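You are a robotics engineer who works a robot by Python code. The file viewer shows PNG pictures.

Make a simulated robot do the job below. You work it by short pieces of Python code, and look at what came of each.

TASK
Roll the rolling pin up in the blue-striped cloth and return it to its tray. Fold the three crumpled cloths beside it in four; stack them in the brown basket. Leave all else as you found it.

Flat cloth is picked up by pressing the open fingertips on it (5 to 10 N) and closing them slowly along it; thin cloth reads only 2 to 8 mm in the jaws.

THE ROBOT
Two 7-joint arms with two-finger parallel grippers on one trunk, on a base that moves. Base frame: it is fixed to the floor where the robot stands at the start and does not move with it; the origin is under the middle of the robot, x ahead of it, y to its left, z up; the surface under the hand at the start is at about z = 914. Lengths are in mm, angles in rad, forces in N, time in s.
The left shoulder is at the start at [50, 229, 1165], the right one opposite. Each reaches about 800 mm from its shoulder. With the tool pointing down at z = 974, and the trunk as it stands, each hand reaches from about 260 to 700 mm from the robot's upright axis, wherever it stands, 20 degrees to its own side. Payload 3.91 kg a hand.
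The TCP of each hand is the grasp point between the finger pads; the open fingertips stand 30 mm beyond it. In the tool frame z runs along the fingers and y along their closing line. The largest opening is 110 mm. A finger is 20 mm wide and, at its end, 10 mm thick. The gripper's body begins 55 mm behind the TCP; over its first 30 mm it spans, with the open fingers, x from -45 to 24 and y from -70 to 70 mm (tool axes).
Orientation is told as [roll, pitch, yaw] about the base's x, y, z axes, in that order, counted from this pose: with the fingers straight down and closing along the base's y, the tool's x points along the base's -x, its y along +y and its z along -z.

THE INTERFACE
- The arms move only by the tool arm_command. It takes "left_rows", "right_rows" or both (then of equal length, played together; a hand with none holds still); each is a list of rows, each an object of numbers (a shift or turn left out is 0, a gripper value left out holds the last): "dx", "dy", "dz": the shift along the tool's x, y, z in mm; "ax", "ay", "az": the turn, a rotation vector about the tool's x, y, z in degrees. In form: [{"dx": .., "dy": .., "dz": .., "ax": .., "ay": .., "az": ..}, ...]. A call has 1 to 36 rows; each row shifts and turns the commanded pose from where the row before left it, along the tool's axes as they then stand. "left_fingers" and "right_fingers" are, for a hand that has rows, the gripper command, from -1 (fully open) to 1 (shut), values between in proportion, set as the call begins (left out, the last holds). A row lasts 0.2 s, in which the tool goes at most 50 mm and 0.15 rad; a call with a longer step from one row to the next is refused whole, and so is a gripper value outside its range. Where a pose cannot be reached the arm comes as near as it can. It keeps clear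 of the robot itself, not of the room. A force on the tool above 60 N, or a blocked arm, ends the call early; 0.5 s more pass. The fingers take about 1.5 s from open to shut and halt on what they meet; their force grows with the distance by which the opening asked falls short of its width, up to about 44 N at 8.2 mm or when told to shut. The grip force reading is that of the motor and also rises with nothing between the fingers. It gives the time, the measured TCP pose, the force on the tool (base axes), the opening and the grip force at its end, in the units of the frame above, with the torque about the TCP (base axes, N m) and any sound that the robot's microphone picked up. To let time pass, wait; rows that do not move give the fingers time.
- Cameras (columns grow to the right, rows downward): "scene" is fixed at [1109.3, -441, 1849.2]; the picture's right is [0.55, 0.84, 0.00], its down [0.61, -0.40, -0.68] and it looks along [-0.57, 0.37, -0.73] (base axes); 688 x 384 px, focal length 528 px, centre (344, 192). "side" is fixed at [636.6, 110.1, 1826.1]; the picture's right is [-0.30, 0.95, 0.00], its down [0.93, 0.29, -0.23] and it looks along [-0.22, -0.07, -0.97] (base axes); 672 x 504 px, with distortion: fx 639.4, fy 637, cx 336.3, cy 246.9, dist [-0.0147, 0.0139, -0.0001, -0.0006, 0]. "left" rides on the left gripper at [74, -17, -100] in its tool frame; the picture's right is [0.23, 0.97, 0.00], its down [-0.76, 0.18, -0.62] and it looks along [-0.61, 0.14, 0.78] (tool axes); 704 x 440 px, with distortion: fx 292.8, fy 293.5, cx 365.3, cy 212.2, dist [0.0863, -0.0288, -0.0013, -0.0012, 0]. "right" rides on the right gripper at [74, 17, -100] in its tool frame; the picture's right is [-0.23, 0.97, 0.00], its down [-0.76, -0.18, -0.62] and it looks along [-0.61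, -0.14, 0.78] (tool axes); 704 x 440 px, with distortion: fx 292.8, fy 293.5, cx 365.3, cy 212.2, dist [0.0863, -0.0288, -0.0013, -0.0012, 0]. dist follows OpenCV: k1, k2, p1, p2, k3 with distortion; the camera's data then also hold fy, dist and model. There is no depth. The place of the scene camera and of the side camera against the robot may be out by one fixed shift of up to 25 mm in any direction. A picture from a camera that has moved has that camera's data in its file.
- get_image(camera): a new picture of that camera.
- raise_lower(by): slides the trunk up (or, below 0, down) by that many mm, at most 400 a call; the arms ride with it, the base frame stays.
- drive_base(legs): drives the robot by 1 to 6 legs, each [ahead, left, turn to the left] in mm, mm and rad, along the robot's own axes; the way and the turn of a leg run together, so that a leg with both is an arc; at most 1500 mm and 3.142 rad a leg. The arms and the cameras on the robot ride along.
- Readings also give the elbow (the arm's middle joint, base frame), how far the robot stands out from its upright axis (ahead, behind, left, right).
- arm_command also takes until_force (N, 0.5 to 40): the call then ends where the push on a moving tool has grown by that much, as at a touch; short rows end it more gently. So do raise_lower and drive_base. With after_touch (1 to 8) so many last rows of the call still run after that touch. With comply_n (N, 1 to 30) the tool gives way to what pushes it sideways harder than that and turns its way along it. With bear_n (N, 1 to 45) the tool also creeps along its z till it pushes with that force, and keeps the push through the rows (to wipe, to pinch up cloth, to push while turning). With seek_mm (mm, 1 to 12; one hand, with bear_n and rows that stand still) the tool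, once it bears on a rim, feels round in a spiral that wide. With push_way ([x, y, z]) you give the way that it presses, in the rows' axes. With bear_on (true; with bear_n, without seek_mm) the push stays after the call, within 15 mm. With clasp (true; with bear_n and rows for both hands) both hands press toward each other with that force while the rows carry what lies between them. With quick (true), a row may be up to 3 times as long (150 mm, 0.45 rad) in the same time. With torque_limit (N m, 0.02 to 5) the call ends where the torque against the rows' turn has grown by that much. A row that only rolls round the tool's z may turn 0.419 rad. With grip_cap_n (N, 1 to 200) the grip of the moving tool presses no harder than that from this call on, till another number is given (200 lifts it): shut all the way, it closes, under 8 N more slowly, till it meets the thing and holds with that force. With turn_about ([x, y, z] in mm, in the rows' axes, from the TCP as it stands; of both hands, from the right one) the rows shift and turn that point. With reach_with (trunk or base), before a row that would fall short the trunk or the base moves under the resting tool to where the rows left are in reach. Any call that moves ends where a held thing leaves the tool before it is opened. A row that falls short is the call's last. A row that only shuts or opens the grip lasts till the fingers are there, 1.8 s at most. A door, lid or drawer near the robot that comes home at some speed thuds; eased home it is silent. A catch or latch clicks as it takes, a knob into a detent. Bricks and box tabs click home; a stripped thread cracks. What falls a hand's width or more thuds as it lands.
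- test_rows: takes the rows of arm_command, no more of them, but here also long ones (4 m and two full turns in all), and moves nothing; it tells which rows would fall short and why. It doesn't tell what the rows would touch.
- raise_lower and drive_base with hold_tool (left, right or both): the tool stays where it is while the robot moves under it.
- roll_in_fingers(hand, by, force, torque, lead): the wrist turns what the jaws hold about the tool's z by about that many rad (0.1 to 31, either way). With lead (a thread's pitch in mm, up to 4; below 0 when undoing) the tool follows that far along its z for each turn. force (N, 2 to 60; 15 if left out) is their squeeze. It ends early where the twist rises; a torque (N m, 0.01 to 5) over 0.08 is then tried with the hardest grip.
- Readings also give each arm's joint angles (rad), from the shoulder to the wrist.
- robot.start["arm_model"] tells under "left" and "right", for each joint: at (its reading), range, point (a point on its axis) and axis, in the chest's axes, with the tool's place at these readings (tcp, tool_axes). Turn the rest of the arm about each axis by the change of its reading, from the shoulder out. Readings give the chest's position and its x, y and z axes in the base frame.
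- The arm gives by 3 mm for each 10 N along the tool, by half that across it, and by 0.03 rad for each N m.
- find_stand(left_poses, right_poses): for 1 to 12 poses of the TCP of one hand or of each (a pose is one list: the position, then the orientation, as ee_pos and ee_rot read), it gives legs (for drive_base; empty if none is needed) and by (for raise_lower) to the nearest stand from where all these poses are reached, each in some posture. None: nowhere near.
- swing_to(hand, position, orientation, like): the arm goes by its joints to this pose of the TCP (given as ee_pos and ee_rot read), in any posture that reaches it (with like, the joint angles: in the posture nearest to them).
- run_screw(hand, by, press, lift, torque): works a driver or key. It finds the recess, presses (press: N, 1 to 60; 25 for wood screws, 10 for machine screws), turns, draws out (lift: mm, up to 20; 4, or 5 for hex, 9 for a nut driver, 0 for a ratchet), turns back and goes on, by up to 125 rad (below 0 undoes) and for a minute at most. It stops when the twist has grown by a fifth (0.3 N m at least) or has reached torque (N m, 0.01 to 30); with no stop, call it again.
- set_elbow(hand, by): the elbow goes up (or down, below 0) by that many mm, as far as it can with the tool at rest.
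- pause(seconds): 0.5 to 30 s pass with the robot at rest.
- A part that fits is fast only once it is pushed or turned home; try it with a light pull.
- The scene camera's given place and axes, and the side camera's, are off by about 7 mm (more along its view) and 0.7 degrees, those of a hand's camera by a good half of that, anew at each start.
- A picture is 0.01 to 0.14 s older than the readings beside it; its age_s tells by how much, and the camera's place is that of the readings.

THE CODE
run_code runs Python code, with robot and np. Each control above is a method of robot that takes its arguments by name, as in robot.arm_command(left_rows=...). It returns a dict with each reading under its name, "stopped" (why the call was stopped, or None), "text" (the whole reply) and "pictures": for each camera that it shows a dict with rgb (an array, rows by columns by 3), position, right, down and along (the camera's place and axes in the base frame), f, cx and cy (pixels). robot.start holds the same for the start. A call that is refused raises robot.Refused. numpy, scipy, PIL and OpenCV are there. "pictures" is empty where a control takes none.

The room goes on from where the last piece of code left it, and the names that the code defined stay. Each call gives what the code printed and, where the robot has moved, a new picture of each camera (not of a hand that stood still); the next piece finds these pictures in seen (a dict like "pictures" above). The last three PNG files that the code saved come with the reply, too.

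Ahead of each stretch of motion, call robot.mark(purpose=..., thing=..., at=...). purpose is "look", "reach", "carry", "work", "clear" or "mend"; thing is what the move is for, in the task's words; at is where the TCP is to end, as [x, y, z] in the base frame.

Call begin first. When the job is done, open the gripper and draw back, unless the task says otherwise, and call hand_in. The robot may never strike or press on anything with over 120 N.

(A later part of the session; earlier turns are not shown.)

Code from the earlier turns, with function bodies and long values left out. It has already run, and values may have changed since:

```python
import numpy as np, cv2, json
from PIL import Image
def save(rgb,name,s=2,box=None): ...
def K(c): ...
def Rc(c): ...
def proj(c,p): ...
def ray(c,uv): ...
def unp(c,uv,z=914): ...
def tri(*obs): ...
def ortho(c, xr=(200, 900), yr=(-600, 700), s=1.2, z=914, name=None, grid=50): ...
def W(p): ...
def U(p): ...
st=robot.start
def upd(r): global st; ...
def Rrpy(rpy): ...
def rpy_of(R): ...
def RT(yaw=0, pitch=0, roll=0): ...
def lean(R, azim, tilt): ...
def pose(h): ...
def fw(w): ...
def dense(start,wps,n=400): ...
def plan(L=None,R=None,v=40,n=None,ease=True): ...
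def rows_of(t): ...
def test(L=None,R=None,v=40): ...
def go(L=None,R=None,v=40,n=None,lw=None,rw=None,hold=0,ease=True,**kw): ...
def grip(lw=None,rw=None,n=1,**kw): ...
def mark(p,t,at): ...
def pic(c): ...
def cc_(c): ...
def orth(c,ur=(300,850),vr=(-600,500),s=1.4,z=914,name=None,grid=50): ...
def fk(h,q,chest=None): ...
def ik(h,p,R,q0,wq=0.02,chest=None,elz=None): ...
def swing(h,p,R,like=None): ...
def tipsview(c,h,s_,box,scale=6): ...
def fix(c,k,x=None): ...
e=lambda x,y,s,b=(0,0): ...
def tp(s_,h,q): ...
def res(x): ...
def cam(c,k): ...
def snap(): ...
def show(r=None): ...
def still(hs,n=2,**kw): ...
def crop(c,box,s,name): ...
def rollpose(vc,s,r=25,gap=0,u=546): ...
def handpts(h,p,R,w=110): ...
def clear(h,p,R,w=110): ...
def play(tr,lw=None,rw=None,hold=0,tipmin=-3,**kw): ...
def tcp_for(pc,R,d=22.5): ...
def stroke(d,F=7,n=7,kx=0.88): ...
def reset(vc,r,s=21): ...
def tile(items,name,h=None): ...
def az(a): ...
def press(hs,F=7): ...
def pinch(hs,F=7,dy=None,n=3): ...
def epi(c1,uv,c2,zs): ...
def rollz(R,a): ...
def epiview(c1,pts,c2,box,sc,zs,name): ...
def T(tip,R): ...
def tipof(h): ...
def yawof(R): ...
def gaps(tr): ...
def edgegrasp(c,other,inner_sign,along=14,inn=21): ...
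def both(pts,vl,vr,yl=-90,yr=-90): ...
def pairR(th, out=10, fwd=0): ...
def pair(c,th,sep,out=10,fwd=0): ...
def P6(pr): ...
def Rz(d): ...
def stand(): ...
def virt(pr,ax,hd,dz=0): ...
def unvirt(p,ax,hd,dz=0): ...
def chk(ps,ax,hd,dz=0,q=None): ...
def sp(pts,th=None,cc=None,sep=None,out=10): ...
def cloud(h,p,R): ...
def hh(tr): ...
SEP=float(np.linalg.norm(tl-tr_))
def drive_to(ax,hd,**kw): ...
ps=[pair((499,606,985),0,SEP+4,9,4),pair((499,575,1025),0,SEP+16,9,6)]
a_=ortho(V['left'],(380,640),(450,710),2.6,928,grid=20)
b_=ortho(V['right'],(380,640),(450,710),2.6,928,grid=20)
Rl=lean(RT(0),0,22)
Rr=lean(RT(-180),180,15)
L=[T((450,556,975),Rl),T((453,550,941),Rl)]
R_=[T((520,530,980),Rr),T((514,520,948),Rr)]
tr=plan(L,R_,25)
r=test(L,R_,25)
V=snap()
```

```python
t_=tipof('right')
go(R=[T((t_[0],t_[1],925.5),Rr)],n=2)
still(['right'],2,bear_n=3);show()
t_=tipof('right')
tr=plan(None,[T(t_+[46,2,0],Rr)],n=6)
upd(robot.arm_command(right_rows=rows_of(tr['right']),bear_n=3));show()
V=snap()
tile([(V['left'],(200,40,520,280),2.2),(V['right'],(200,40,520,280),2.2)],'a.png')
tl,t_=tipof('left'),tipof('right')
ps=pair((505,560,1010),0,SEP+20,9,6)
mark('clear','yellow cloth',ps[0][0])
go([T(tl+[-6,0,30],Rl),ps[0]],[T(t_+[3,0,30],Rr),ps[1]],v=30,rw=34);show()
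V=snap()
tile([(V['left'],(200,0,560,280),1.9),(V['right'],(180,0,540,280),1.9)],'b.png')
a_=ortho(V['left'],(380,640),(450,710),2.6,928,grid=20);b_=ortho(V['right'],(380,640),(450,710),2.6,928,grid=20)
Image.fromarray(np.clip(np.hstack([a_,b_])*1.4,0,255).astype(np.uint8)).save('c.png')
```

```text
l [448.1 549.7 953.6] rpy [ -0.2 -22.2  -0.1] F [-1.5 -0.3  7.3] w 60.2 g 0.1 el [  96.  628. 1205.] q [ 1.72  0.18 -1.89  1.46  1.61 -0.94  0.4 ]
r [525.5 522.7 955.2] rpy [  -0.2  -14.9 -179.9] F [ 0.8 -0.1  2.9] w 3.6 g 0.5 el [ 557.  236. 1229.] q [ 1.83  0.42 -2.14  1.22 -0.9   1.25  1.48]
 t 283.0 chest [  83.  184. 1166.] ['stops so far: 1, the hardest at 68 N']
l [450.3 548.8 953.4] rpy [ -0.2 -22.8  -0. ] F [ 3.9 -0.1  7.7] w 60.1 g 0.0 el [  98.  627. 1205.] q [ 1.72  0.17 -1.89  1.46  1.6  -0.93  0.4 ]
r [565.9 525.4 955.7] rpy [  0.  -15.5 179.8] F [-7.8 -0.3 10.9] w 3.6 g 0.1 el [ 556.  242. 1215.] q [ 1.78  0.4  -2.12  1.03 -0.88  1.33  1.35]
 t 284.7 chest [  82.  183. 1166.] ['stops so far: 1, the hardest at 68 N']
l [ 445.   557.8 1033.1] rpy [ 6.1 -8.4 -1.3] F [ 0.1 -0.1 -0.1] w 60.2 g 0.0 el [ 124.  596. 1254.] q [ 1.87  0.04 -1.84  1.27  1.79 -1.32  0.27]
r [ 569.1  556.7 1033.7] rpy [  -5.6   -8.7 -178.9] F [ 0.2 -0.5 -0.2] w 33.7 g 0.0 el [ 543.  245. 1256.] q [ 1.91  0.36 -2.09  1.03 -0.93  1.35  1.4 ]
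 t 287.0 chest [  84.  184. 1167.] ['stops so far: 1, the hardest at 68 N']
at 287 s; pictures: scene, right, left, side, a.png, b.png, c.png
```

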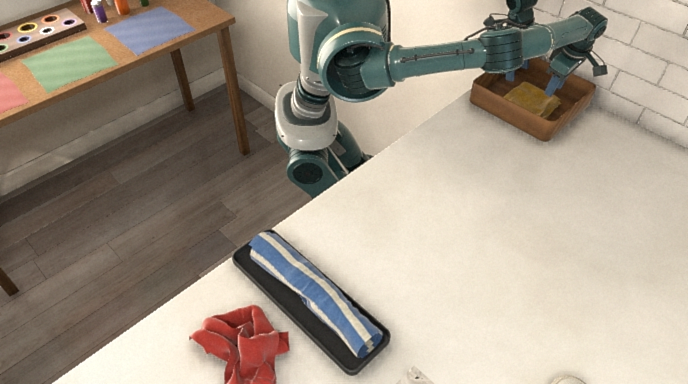

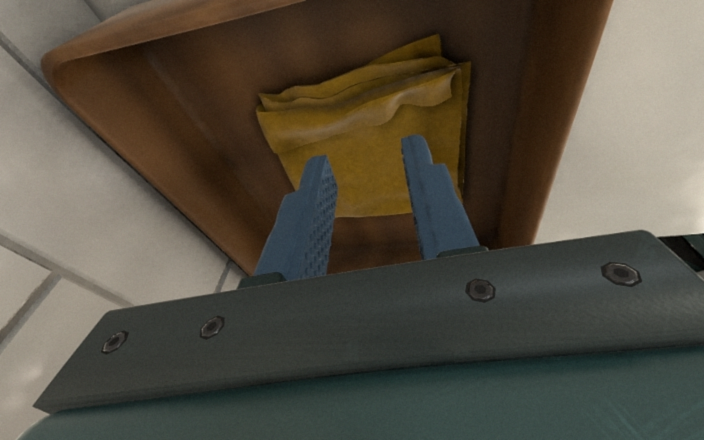

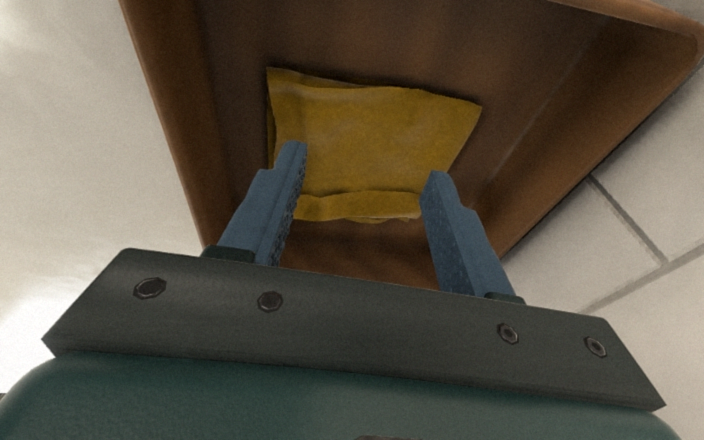

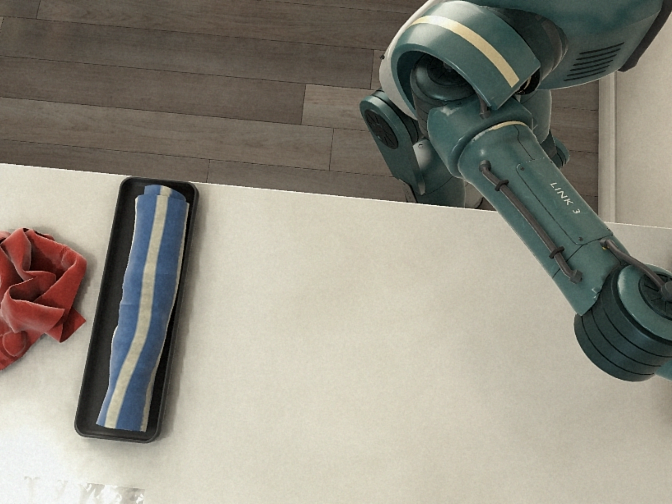

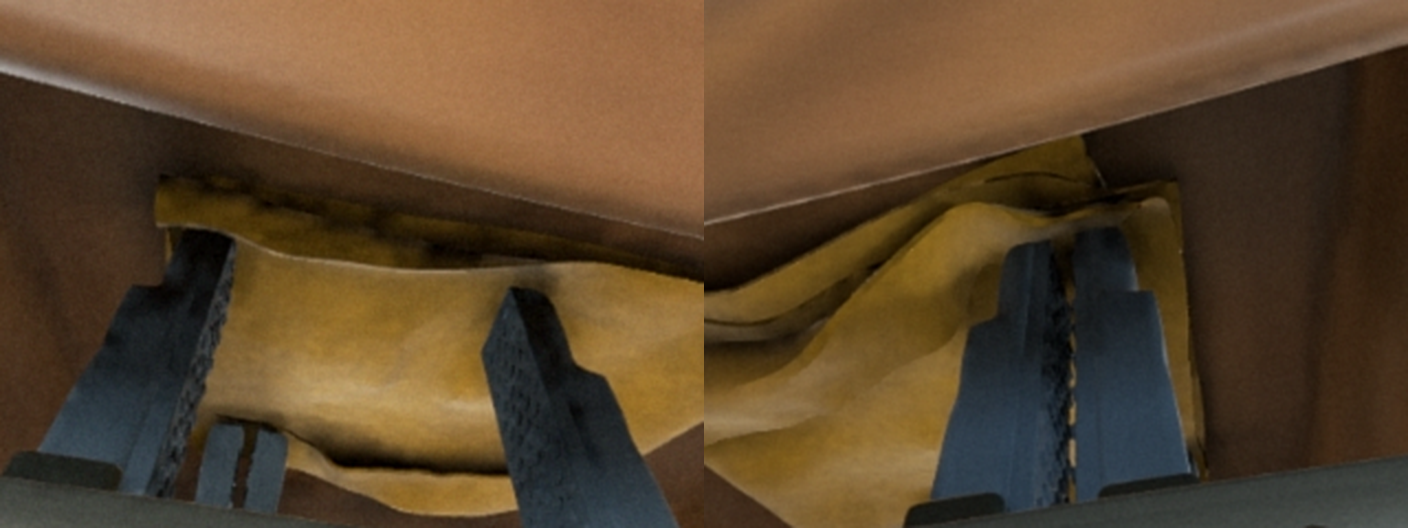

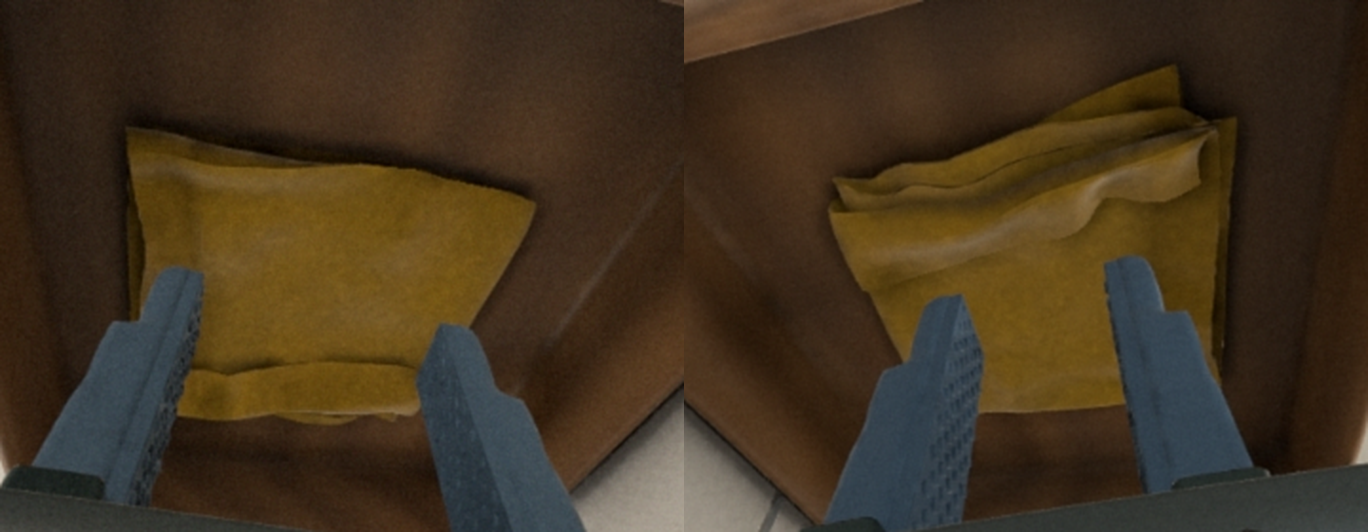

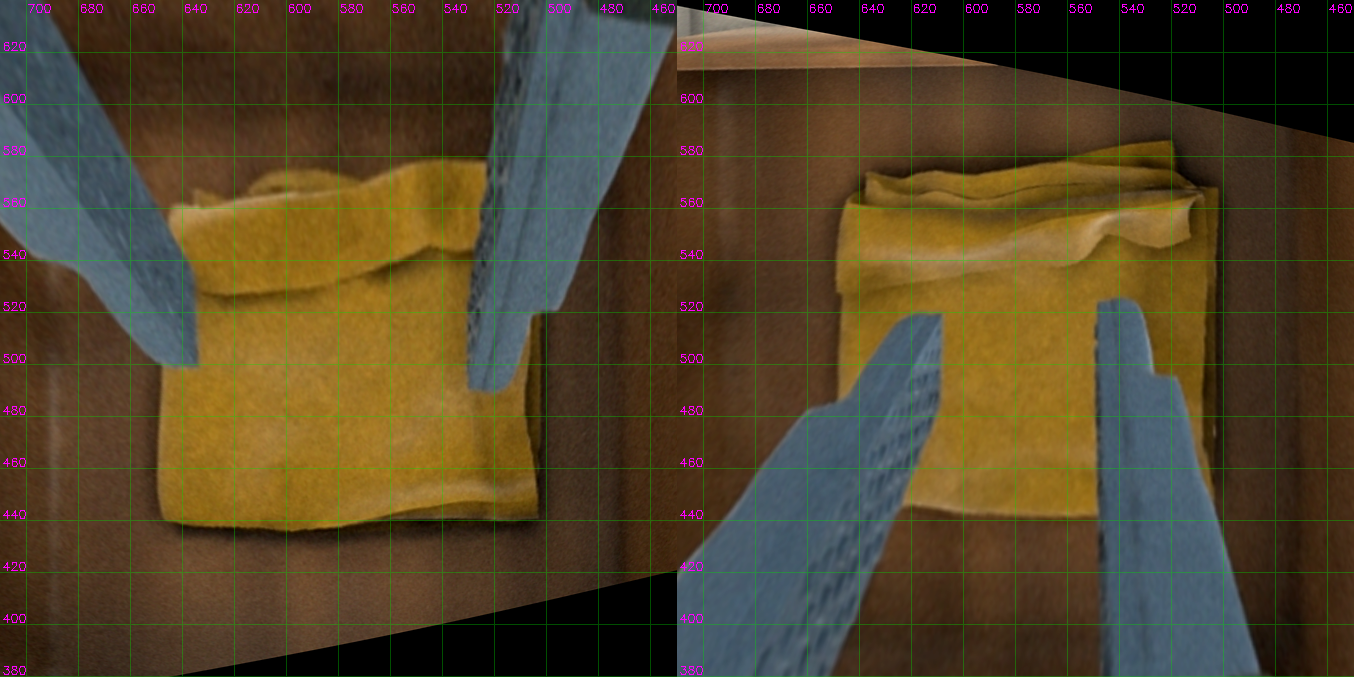

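```python
def rel(pr,ax,hd):  # pose wanted after driving to (ax,hd), told for the present stand
    return virt(pr,ax,hd)
HAX,HHD=(83,-2),0
wl=rel(T((500,60,1070),RT(-55)),HAX,HHD);wr=rel(T((520,-290,1050),RT(-170)),HAX,HHD)
print(wl[0],wr[0],ik('left',*wl,st['left_joint angles']),ik('right',*wr,st['right_joint angles']))
wl=rel(T((500,10,1070),RT(-55)),HAX,HHD)
print(wl[0],ik('left',*wl,st['left_joint angles']))
tr=plan([wl],[wr],45);print(hh(tr));r=test([wl],[wr],45)
V=snap()
crop(V['side'],(0,210,130,390),5.5,'a.png');crop(V['scene'],(175,290,305,384),8,'b.png')
```

```text
[ 293.32728199  550.37813322 1100.        ] [ 580.66172763  349.53262954 1080.        ] (array([ 2.05,  0.44, -1.76,  1.75,  2.  , -1.52,  0.3 ]), 0.0, 0.0, array([   6.,  638., 1298.])) (array([ 2.21,  0.99, -2.06,  1.83, -1.23,  1.55,  0.57]), 0.0, 0.0, array([ 586.,   49., 1270.]))
[ 332.60724371  519.44134917 1100.        ] (array([ 2.04,  0.29, -1.74,  1.65,  2.01, -1.51,  0.35]), 0.0, 0.0, array([  50.,  622., 1300.]))
[51, 53, 56, 62, 69, 78, 88, 105, 129, 151, 159]
every row is in reach
at 287 s; pictures: scene, side, a.png, b.png
```

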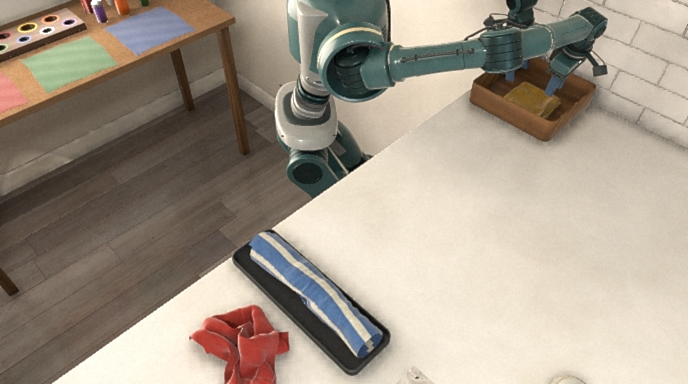

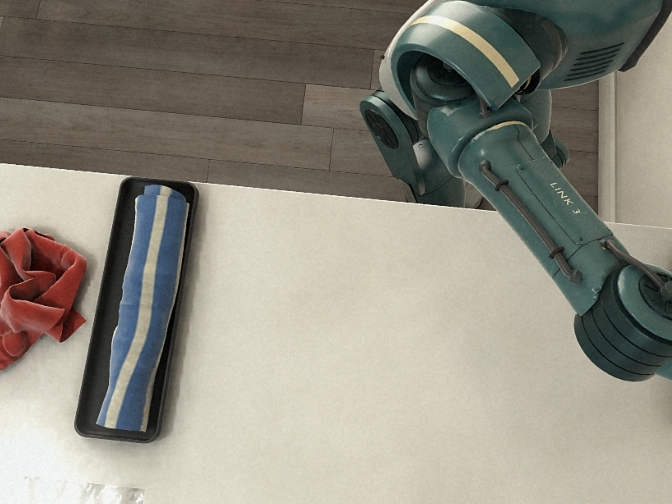

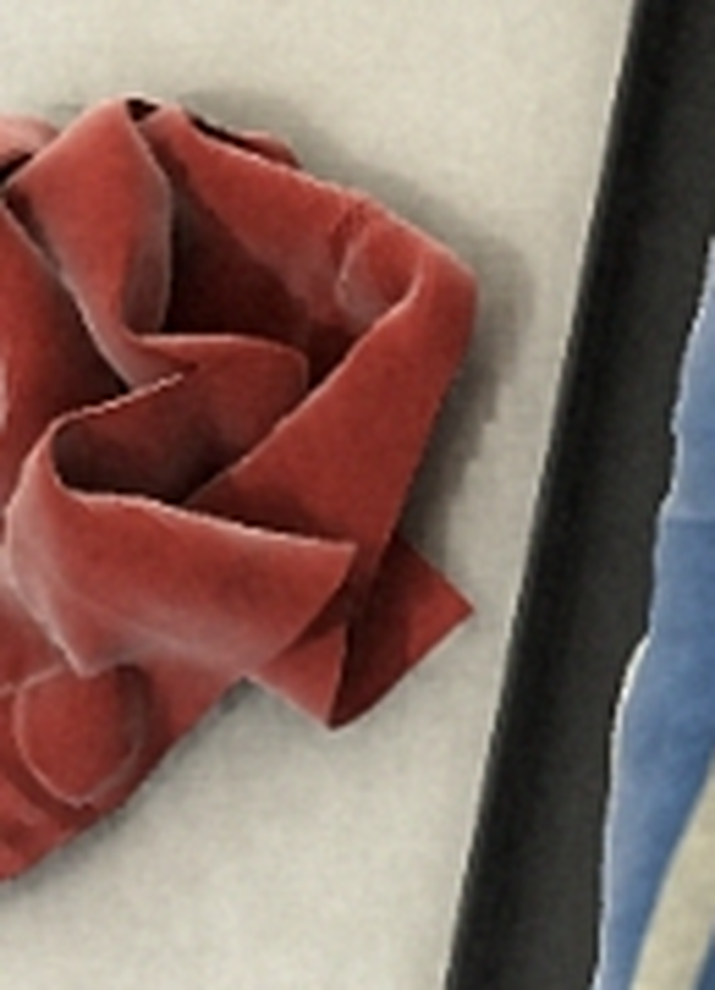

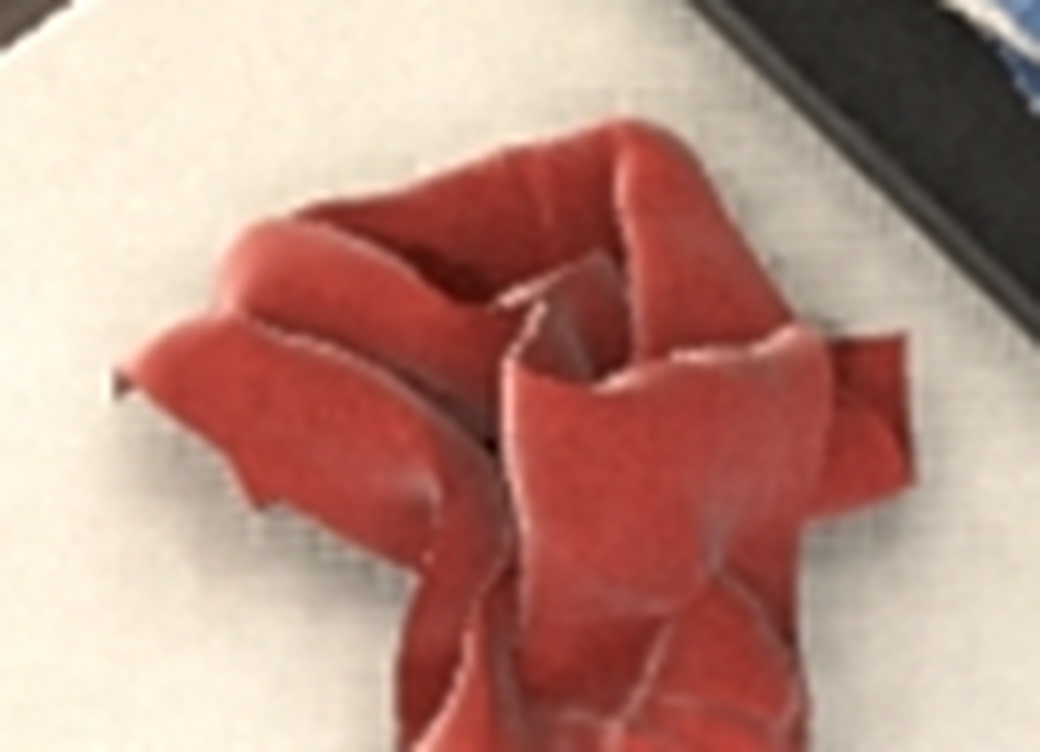

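```python
mark('reach','red cloth',(520,-290,1080))
play(plan([wl],[wr],45),lw=30,rw=30)
drive_to(HAX,HHD);show();print(stand())
V=snap()
print(tri((V['side'],(64.5,309.5)),(V['scene'],(275,331))))
crop(V['right'],(380,0,704,260),3.4,'a.png')
```

```text
leg [ -85.3 -173.3] -0.904
l [ 499.5   14.6 1100.4] rpy [  0.4   0.1 -54. ] F [ 0.1 -0.   0.3] w 29.6 g 0.1 el [ 403.  299. 1298.] q [ 2.03  0.28 -1.73  1.65  2.   -1.52  0.37]
r [ 521.9 -283.9 1078.7] rpy [   0.     0.4 -169.7] F [ 0.   0.2 -0.2] w 29.6 g 0.0 el [ 289. -476. 1275.] q [ 2.24  0.98 -2.1   1.84 -1.22  1.52  0.58]
 t 292.5 chest [  83.   -1. 1167.] ['stops so far: 1, the hardest at 68 N']
(array([82.99677632, -1.06542025,  0.        ]), np.float64(0.5653894746199302))
(array([ 566.8, -401.5,  934.6]), [1.1, 1.1])
at 293 s; pictures: scene, right, left, side, a.png
```

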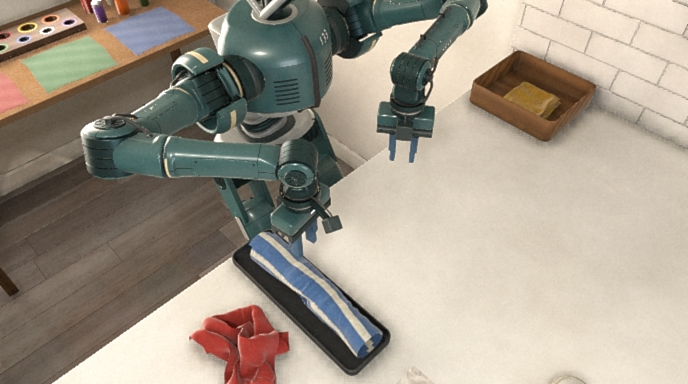

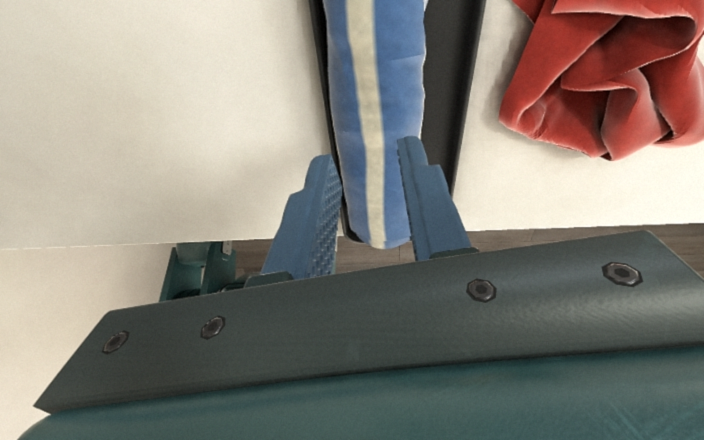

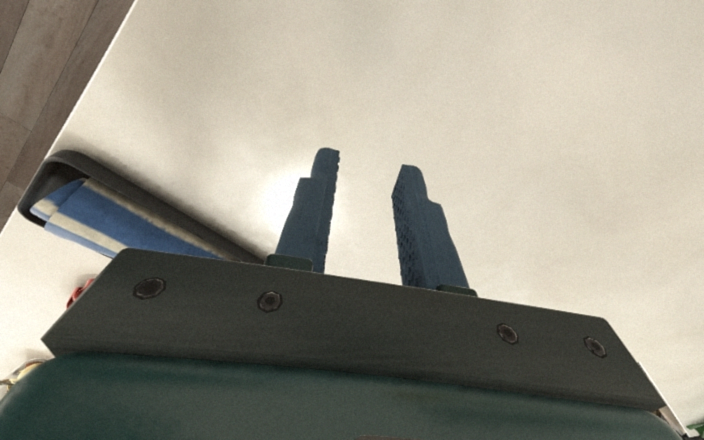

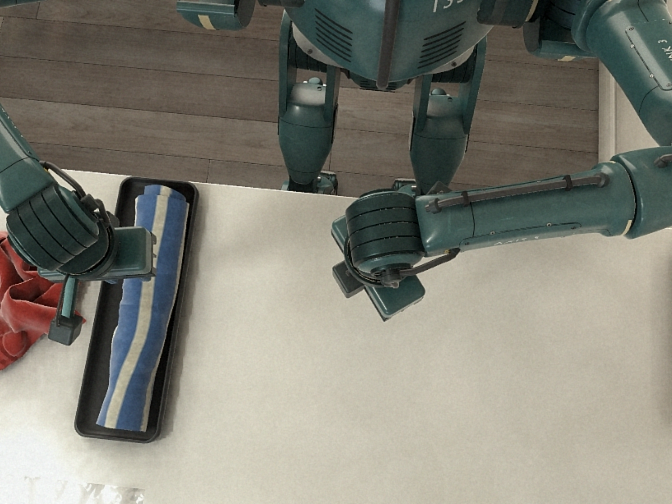

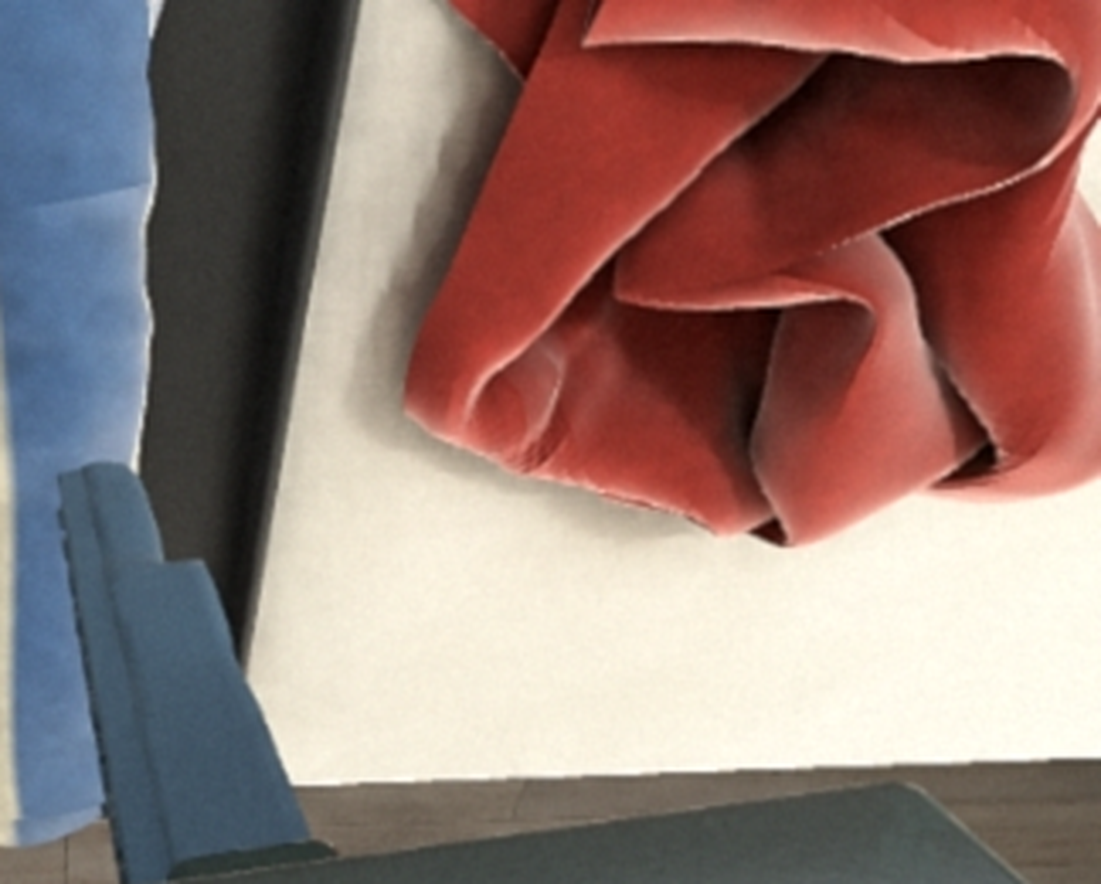

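```python
print(tri((V['side'],(64.5,309.5)),(V['scene'],(275,331)),(V['right'],(551.5,13.2))))
pts=[(551.5,13.2),(585,12.5),(615,13.5),(645,17.5),(685,17.5),(695,25)]
epiview(V['right'],pts,V['scene'],(215,300,305,384),11,[920,930,940,950,960,970],'a.png')
epiview(V['scene'],[(275,331),(278.5,338),(278,348),(275.5,355),(264,361)],V['right'],(500,0,704,110),5,[920,930,940,950,960],'b.png')
```

```text
(array([ 565.6, -402.3,  936. ]), [0.8, 3.0, 3.7])
at 293 s; pictures: a.png, b.png
```

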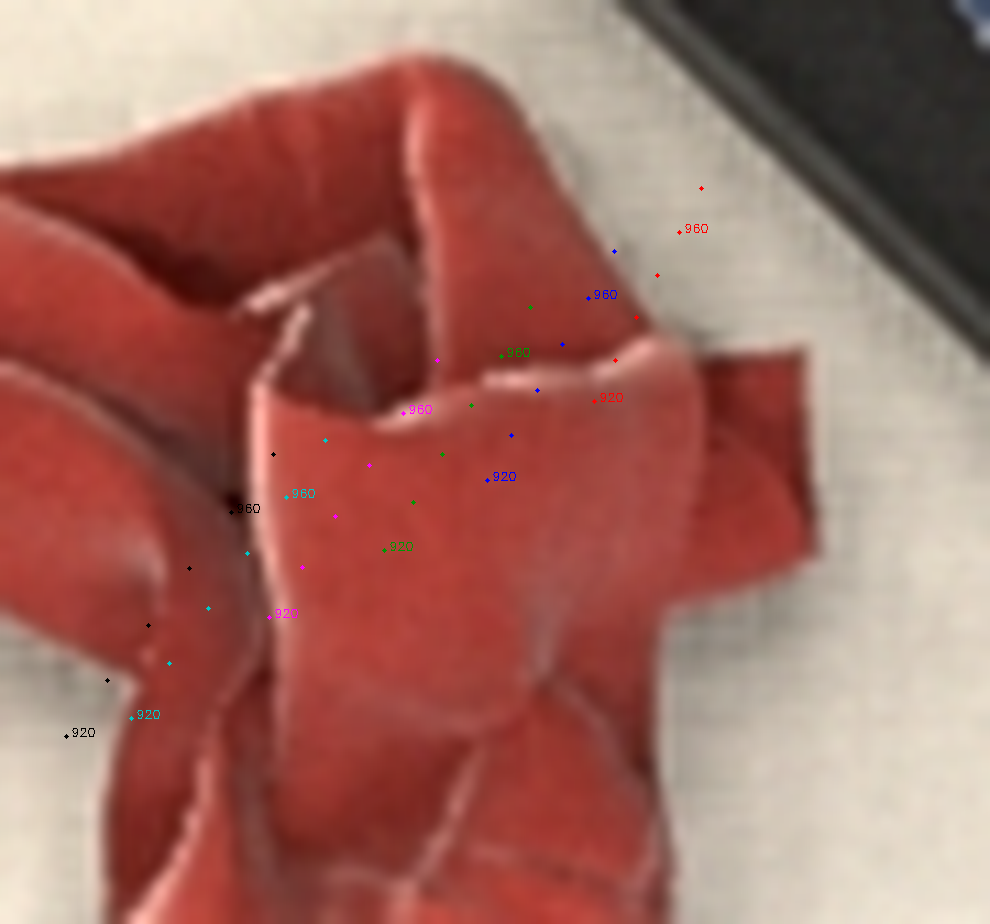

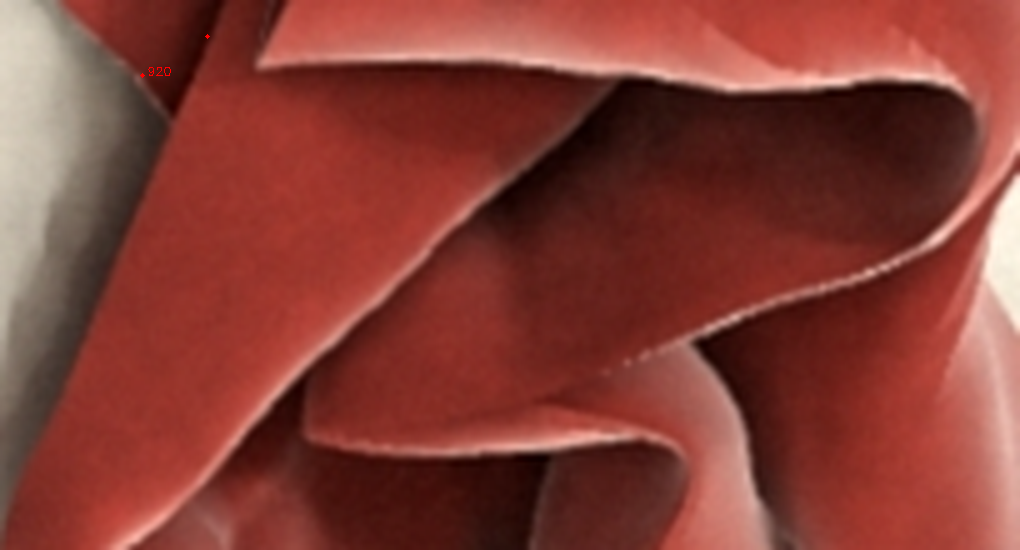

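```python
tg=T((577,-416,972),RT(-92))
mark('reach','red cloth',tg[0])
go(R=[T((560,-380,1020),RT(-120)),tg],v=40,rw=30);show()
V=snap()
crop(V['right'],(220,0,520,230),3.8,'a.png')
```

```text
l [ 499.6   14.5 1100.3] rpy [  0.4   0.1 -54. ] F [0.  0.  0.1] w 29.6 g 0.1 el [ 403.  299. 1298.] q [ 2.03  0.28 -1.73  1.65  2.   -1.52  0.37]
r [ 577.  -416.3 1002.6] rpy [ -0.1  -0.2 -92.2] F [-0.3 -0.1  0.1] w 29.6 g 0.1 el [ 289. -493. 1223.] q [ 1.99  1.08 -2.08  1.46 -1.37  1.46 -1.2 ]
 t 296.0 chest [  83.   -1. 1166.] ['stops so far: 1, the hardest at 68 N']
at 296 s; pictures: scene, right, side, a.png
```

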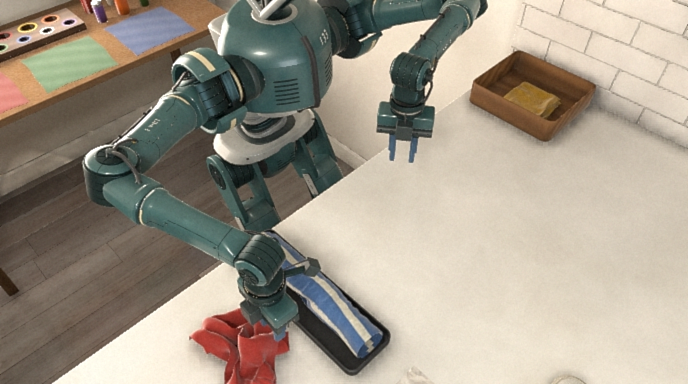

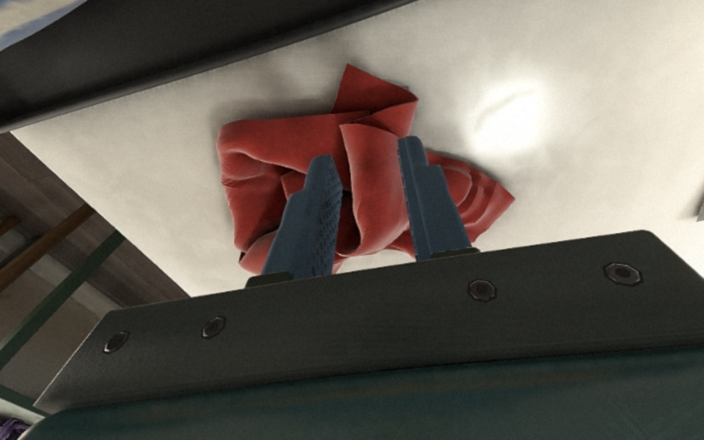

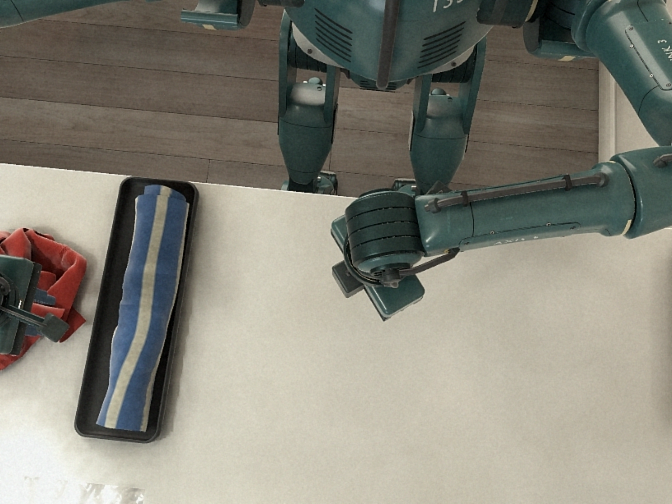

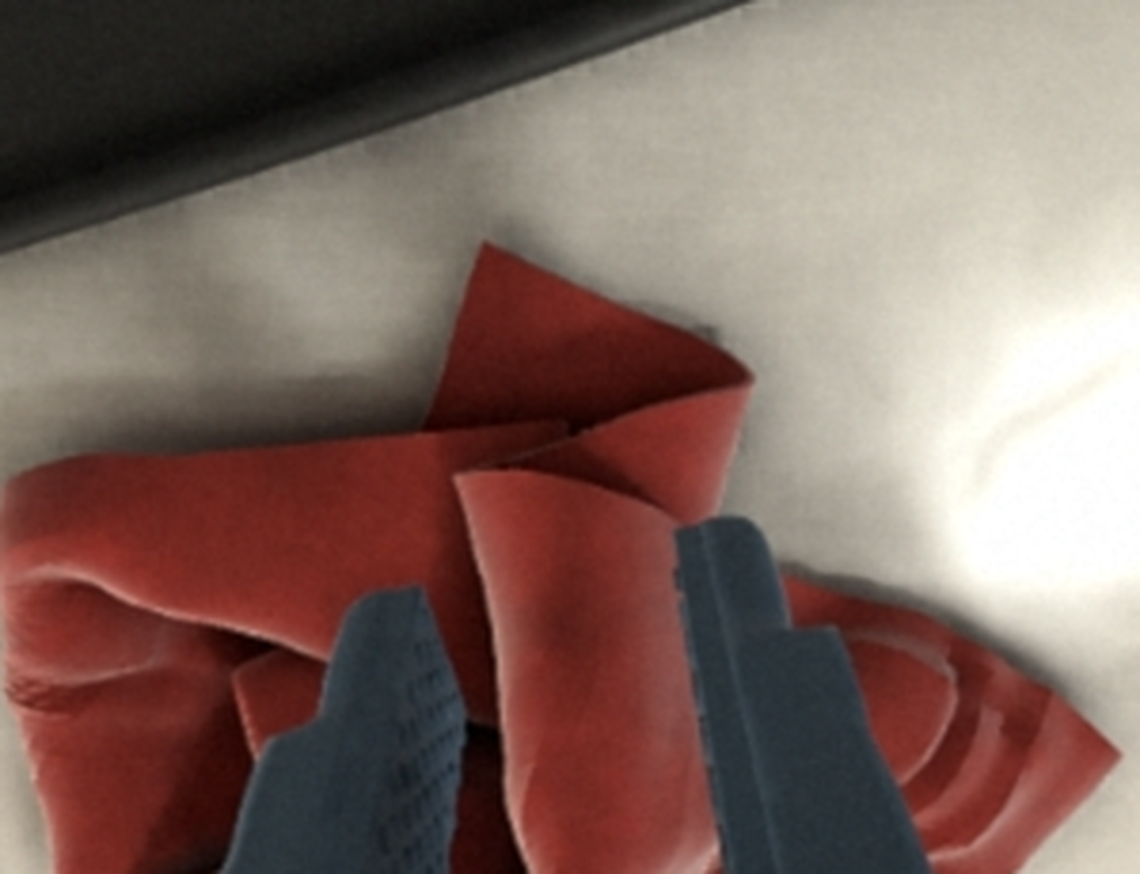

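```python
print(tri((V['right'],(340.3,125)),(V['scene'],(275,331))))
tg=T((576,-418,927),RT(-92))
mark('reach','red cloth',tg[0])
go(R=[tg],v=20,rw=34);show()
V=snap();a_=(V['right'],(240,30,480,230),2.8)
grip(rw=0,n=2,grip_cap_n=20);still(['right'],2);show()
V2=snap();tile([a_,(V2['right'],(240,30,480,230),2.8)],'a.png')
mark('carry','red cloth',tg[0]+[0,0,70])
go(R=[T((574,-420,1000),RT(-92))],v=25);show()
```

```text
(array([ 567.3, -404.1,  941.7]), [3.9, 3.9])
l [ 499.6   14.5 1100.3] rpy [  0.4   0.1 -54. ] F [ 0.1 -0.   0.1] w 29.6 g 0.1 el [ 403.  299. 1298.] q [ 2.03  0.28 -1.73  1.65  2.   -1.52  0.37]
r [ 576.2 -417.   957.2] rpy [  0.2   0.1 -91.6] F [ 0.1 -0.2 -0.2] w 33.7 g 0.1 el [ 292. -494. 1212.] q [ 1.92  1.08 -2.13  1.47 -1.38  1.34 -1.21]
 t 297.4 chest [  83.   -1. 1167.] ['stops so far: 1, the hardest at 68 N']
l [ 499.6   14.5 1100.3] rpy [  0.4   0.1 -54. ] F [-0.  -0.1  0.1] w 29.6 g 0.0 el [ 403.  299. 1298.] q [ 2.03  0.28 -1.73  1.65  2.   -1.52  0.37]
r [ 576.3 -417.   957.4] rpy [  0.2   0.1 -91.6] F [ 0.1 -0.2 -0.4] w 2.6 g 21.5 el [ 292. -494. 1212.] q [ 1.92  1.08 -2.13  1.47 -1.38  1.34 -1.21]
 t 300.1 chest [  83.   -1. 1167.] ['stops so far: 1, the hardest at 68 N']
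l [ 499.5   14.5 1100.3] rpy [  0.4   0.1 -54. ] F [0.  0.1 0. ] w 29.6 g 0.0 el [ 403.  299. 1298.] q [ 2.03  0.28 -1.73  1.65  2.   -1.52  0.37]
r [ 574.1 -420.3 1030. ] rpy [ -0.1  -0.2 -92.3] F [-0.1 -0.1 -0.3] w 2.6 g 21.6 el [ 284. -495. 1230.] q [ 2.04  1.09 -2.07  1.46 -1.36  1.52 -1.21]
 t 301.5 chest [  83.   -1. 1167.] ['stops so far: 1, the hardest at 68 N']
at 301 s; pictures: scene, right, side, a.png
```

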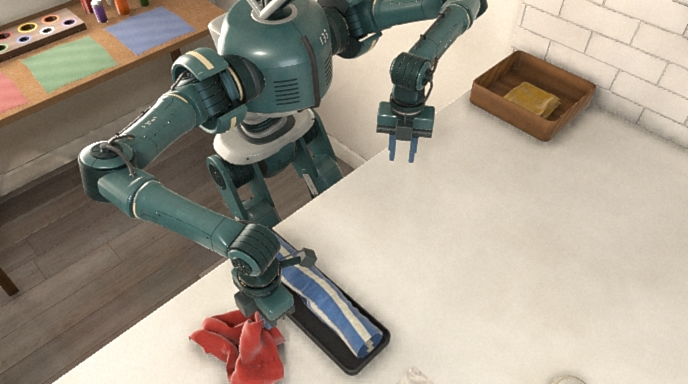

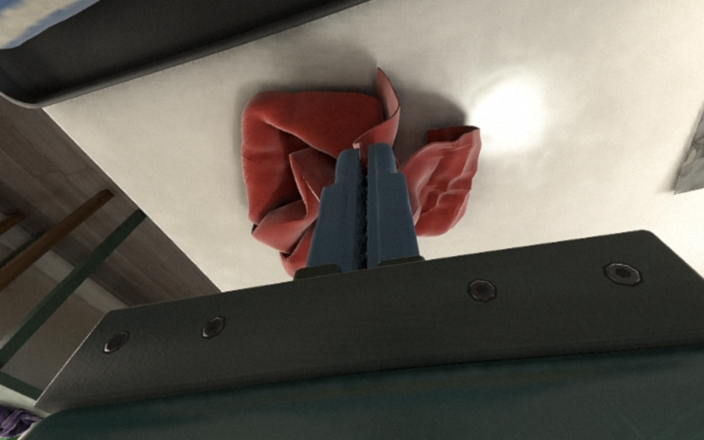

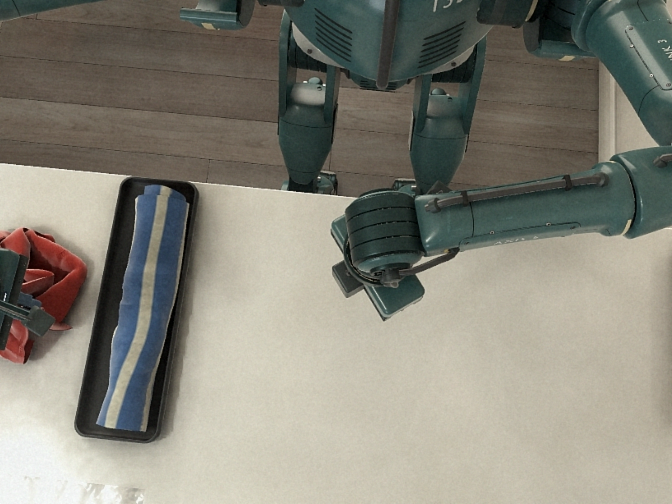

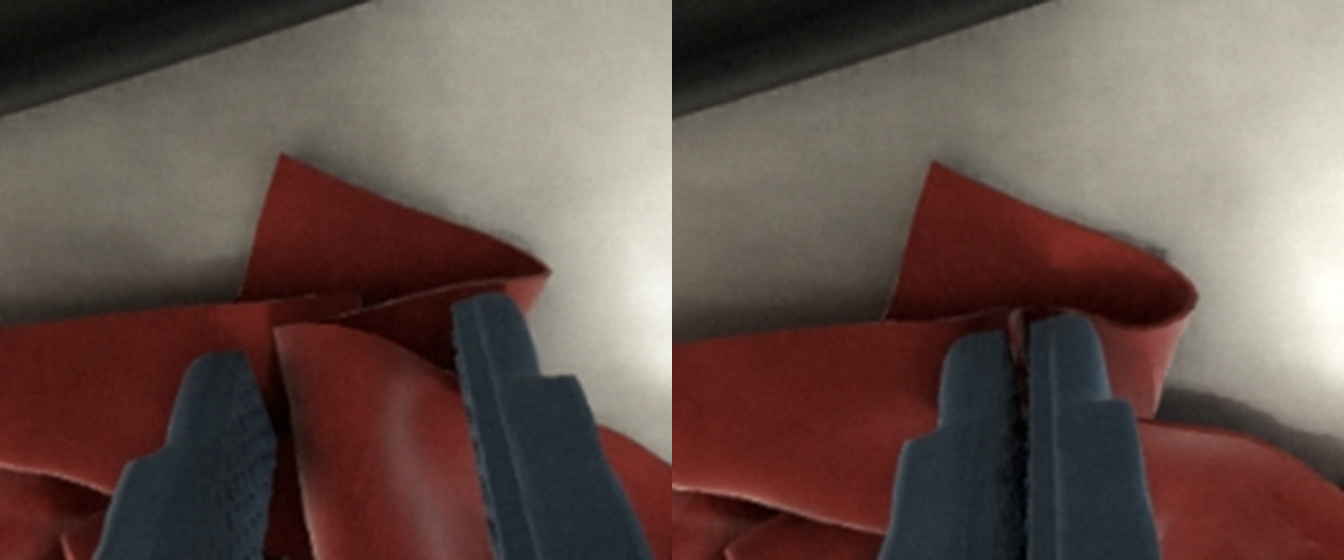

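```python
R_=[T((560,-440,1150),lean(RT(-92),0,12)),T((545,-445,1300),lean(RT(-92),0,32)),T((530,-420,1420),lean(RT(-92),0,50))]
r=test(None,R_,36)
mark('carry','red cloth',R_[-1][0])
go(R=R_,v=36,hold=2);show()
V=snap()
crop(V['scene'],(130,60,400,384),3,'a.png');crop(V['left'],(0,100,260,440),3,'b.png')
```

```text
every row is in reach
l [ 499.6   14.4 1100.3] rpy [  0.4   0.1 -54. ] F [0. 0. 0.] w 29.6 g 0.1 el [ 403.  299. 1298.] q [ 2.03  0.28 -1.73  1.65  2.   -1.52  0.37]
r [ 506.8 -422.  1439.5] rpy [ 50.    2.  -91.1] F [-0.1 -0.3 -0.4] w 2.6 g 21.5 el [ 206. -494. 1314.] q [ 2.72  1.08 -1.71  1.39 -1.46  1.7  -1.23]
 t 304.9 chest [  83.   -1. 1167.] ['stops so far: 1, the hardest at 68 N']
at 306 s; pictures: scene, right, side, a.png, b.png
```

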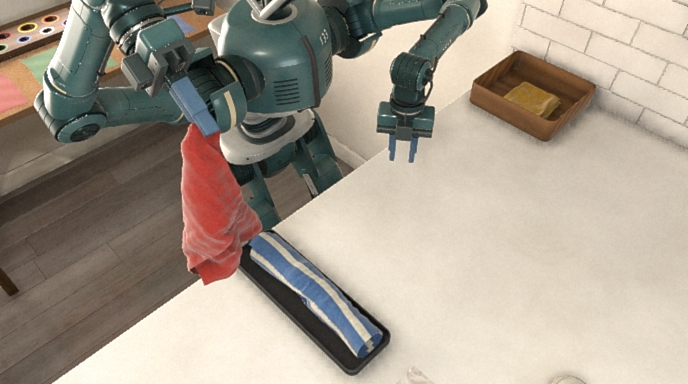

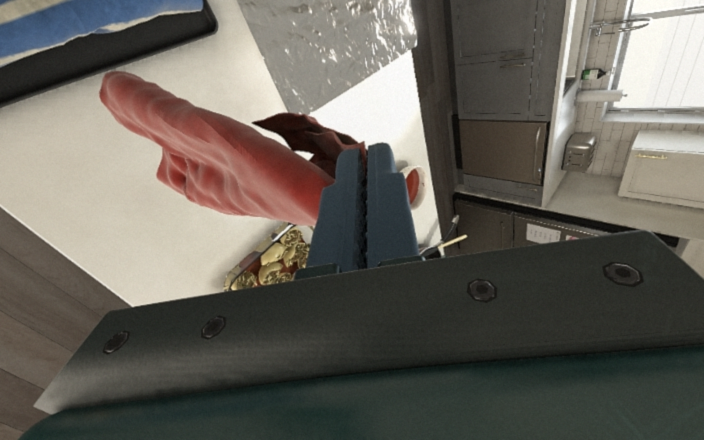

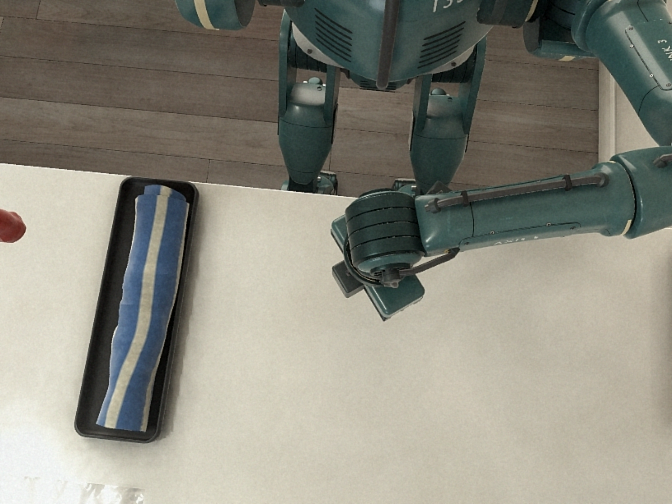

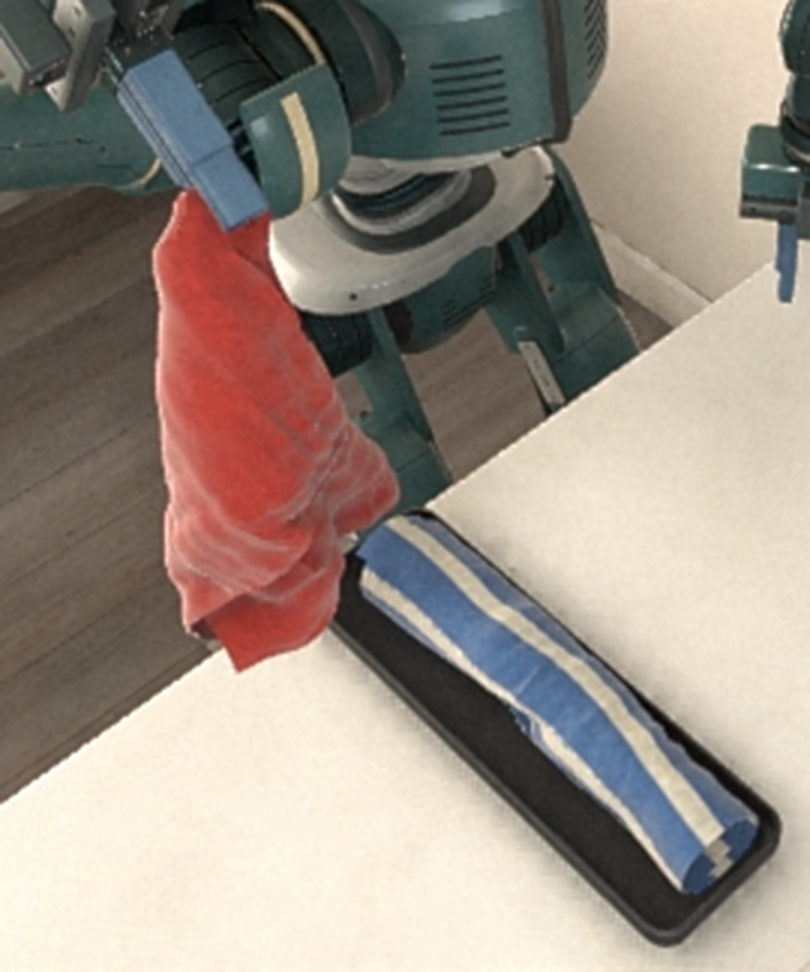

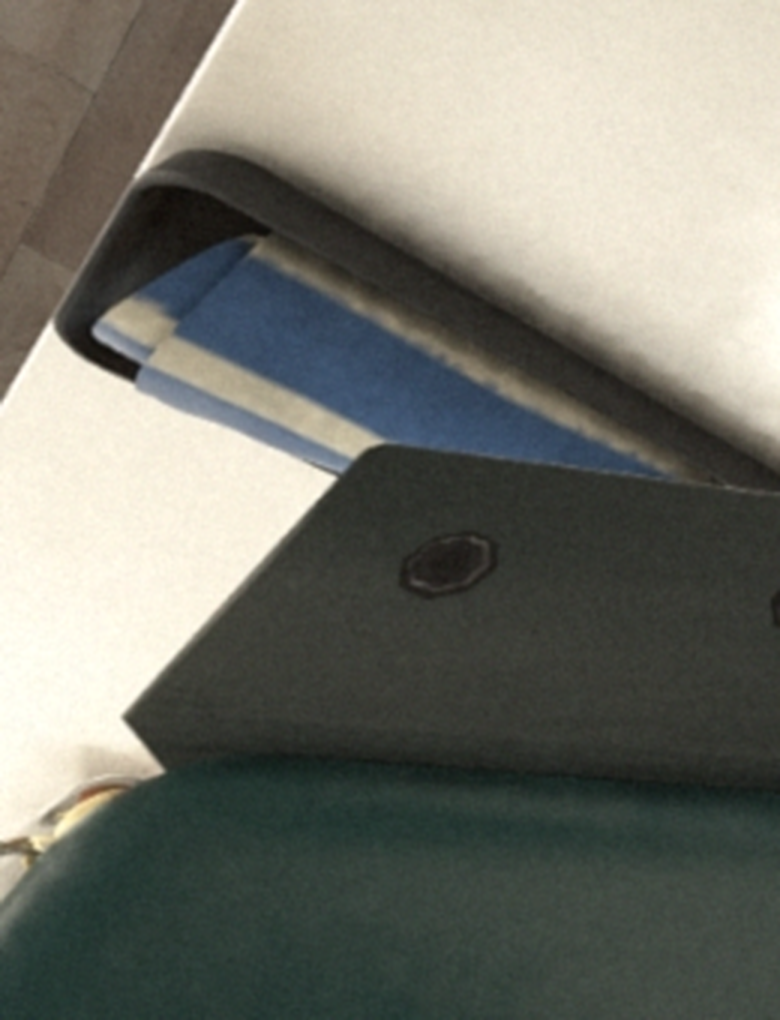

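```python
R_=[T((540,-250,1380),lean(RT(-92),0,46)),T((540,-60,1270),lean(RT(-92),0,38))]
L=[T((490,120,1100),RT(-70)),T((480,210,1100),RT(-90))]
tr=plan(L,R_,38);print(hh(tr));r=test(L,R_,38)
mark('carry','red cloth',R_[-1][0])
play(tr,hold=3);show()
V=snap()
crop(V['scene'],(280,50,480,270),4.5,'a.png');crop(V['side'],(170,170,430,430),3.8,'b.png');crop(V['right'],(80,20,460,280),3,'c.png')
```

```text
[345, 339, 325, 307, 288, 270, 252, 233, 213, 192, 171, 148, 130, 123]
every row is in reach
l [ 479.7  210.3 1129.7] rpy [ -0.4  -0.1 -90. ] F [-0.1  0.1  0. ] w 29.6 g 0.1 el [ 320.  456. 1260.] q [ 2.03  0.88 -1.63  1.92  1.96 -1.75 -0.52]
r [ 522.3  -60.2 1292.3] rpy [ 38.    1.  -91.8] F [-0.3 -0.4 -0.4] w 2.6 g 21.6 el [ 311. -341. 1397.] q [ 2.5   0.44 -1.74  1.75 -1.34  1.48 -0.25]
 t 309.1 chest [  83.   -1. 1166.] ['stops so far: 1, the hardest at 68 N']
at 311 s; pictures: scene, right, left, side, a.png, b.png, c.png
```

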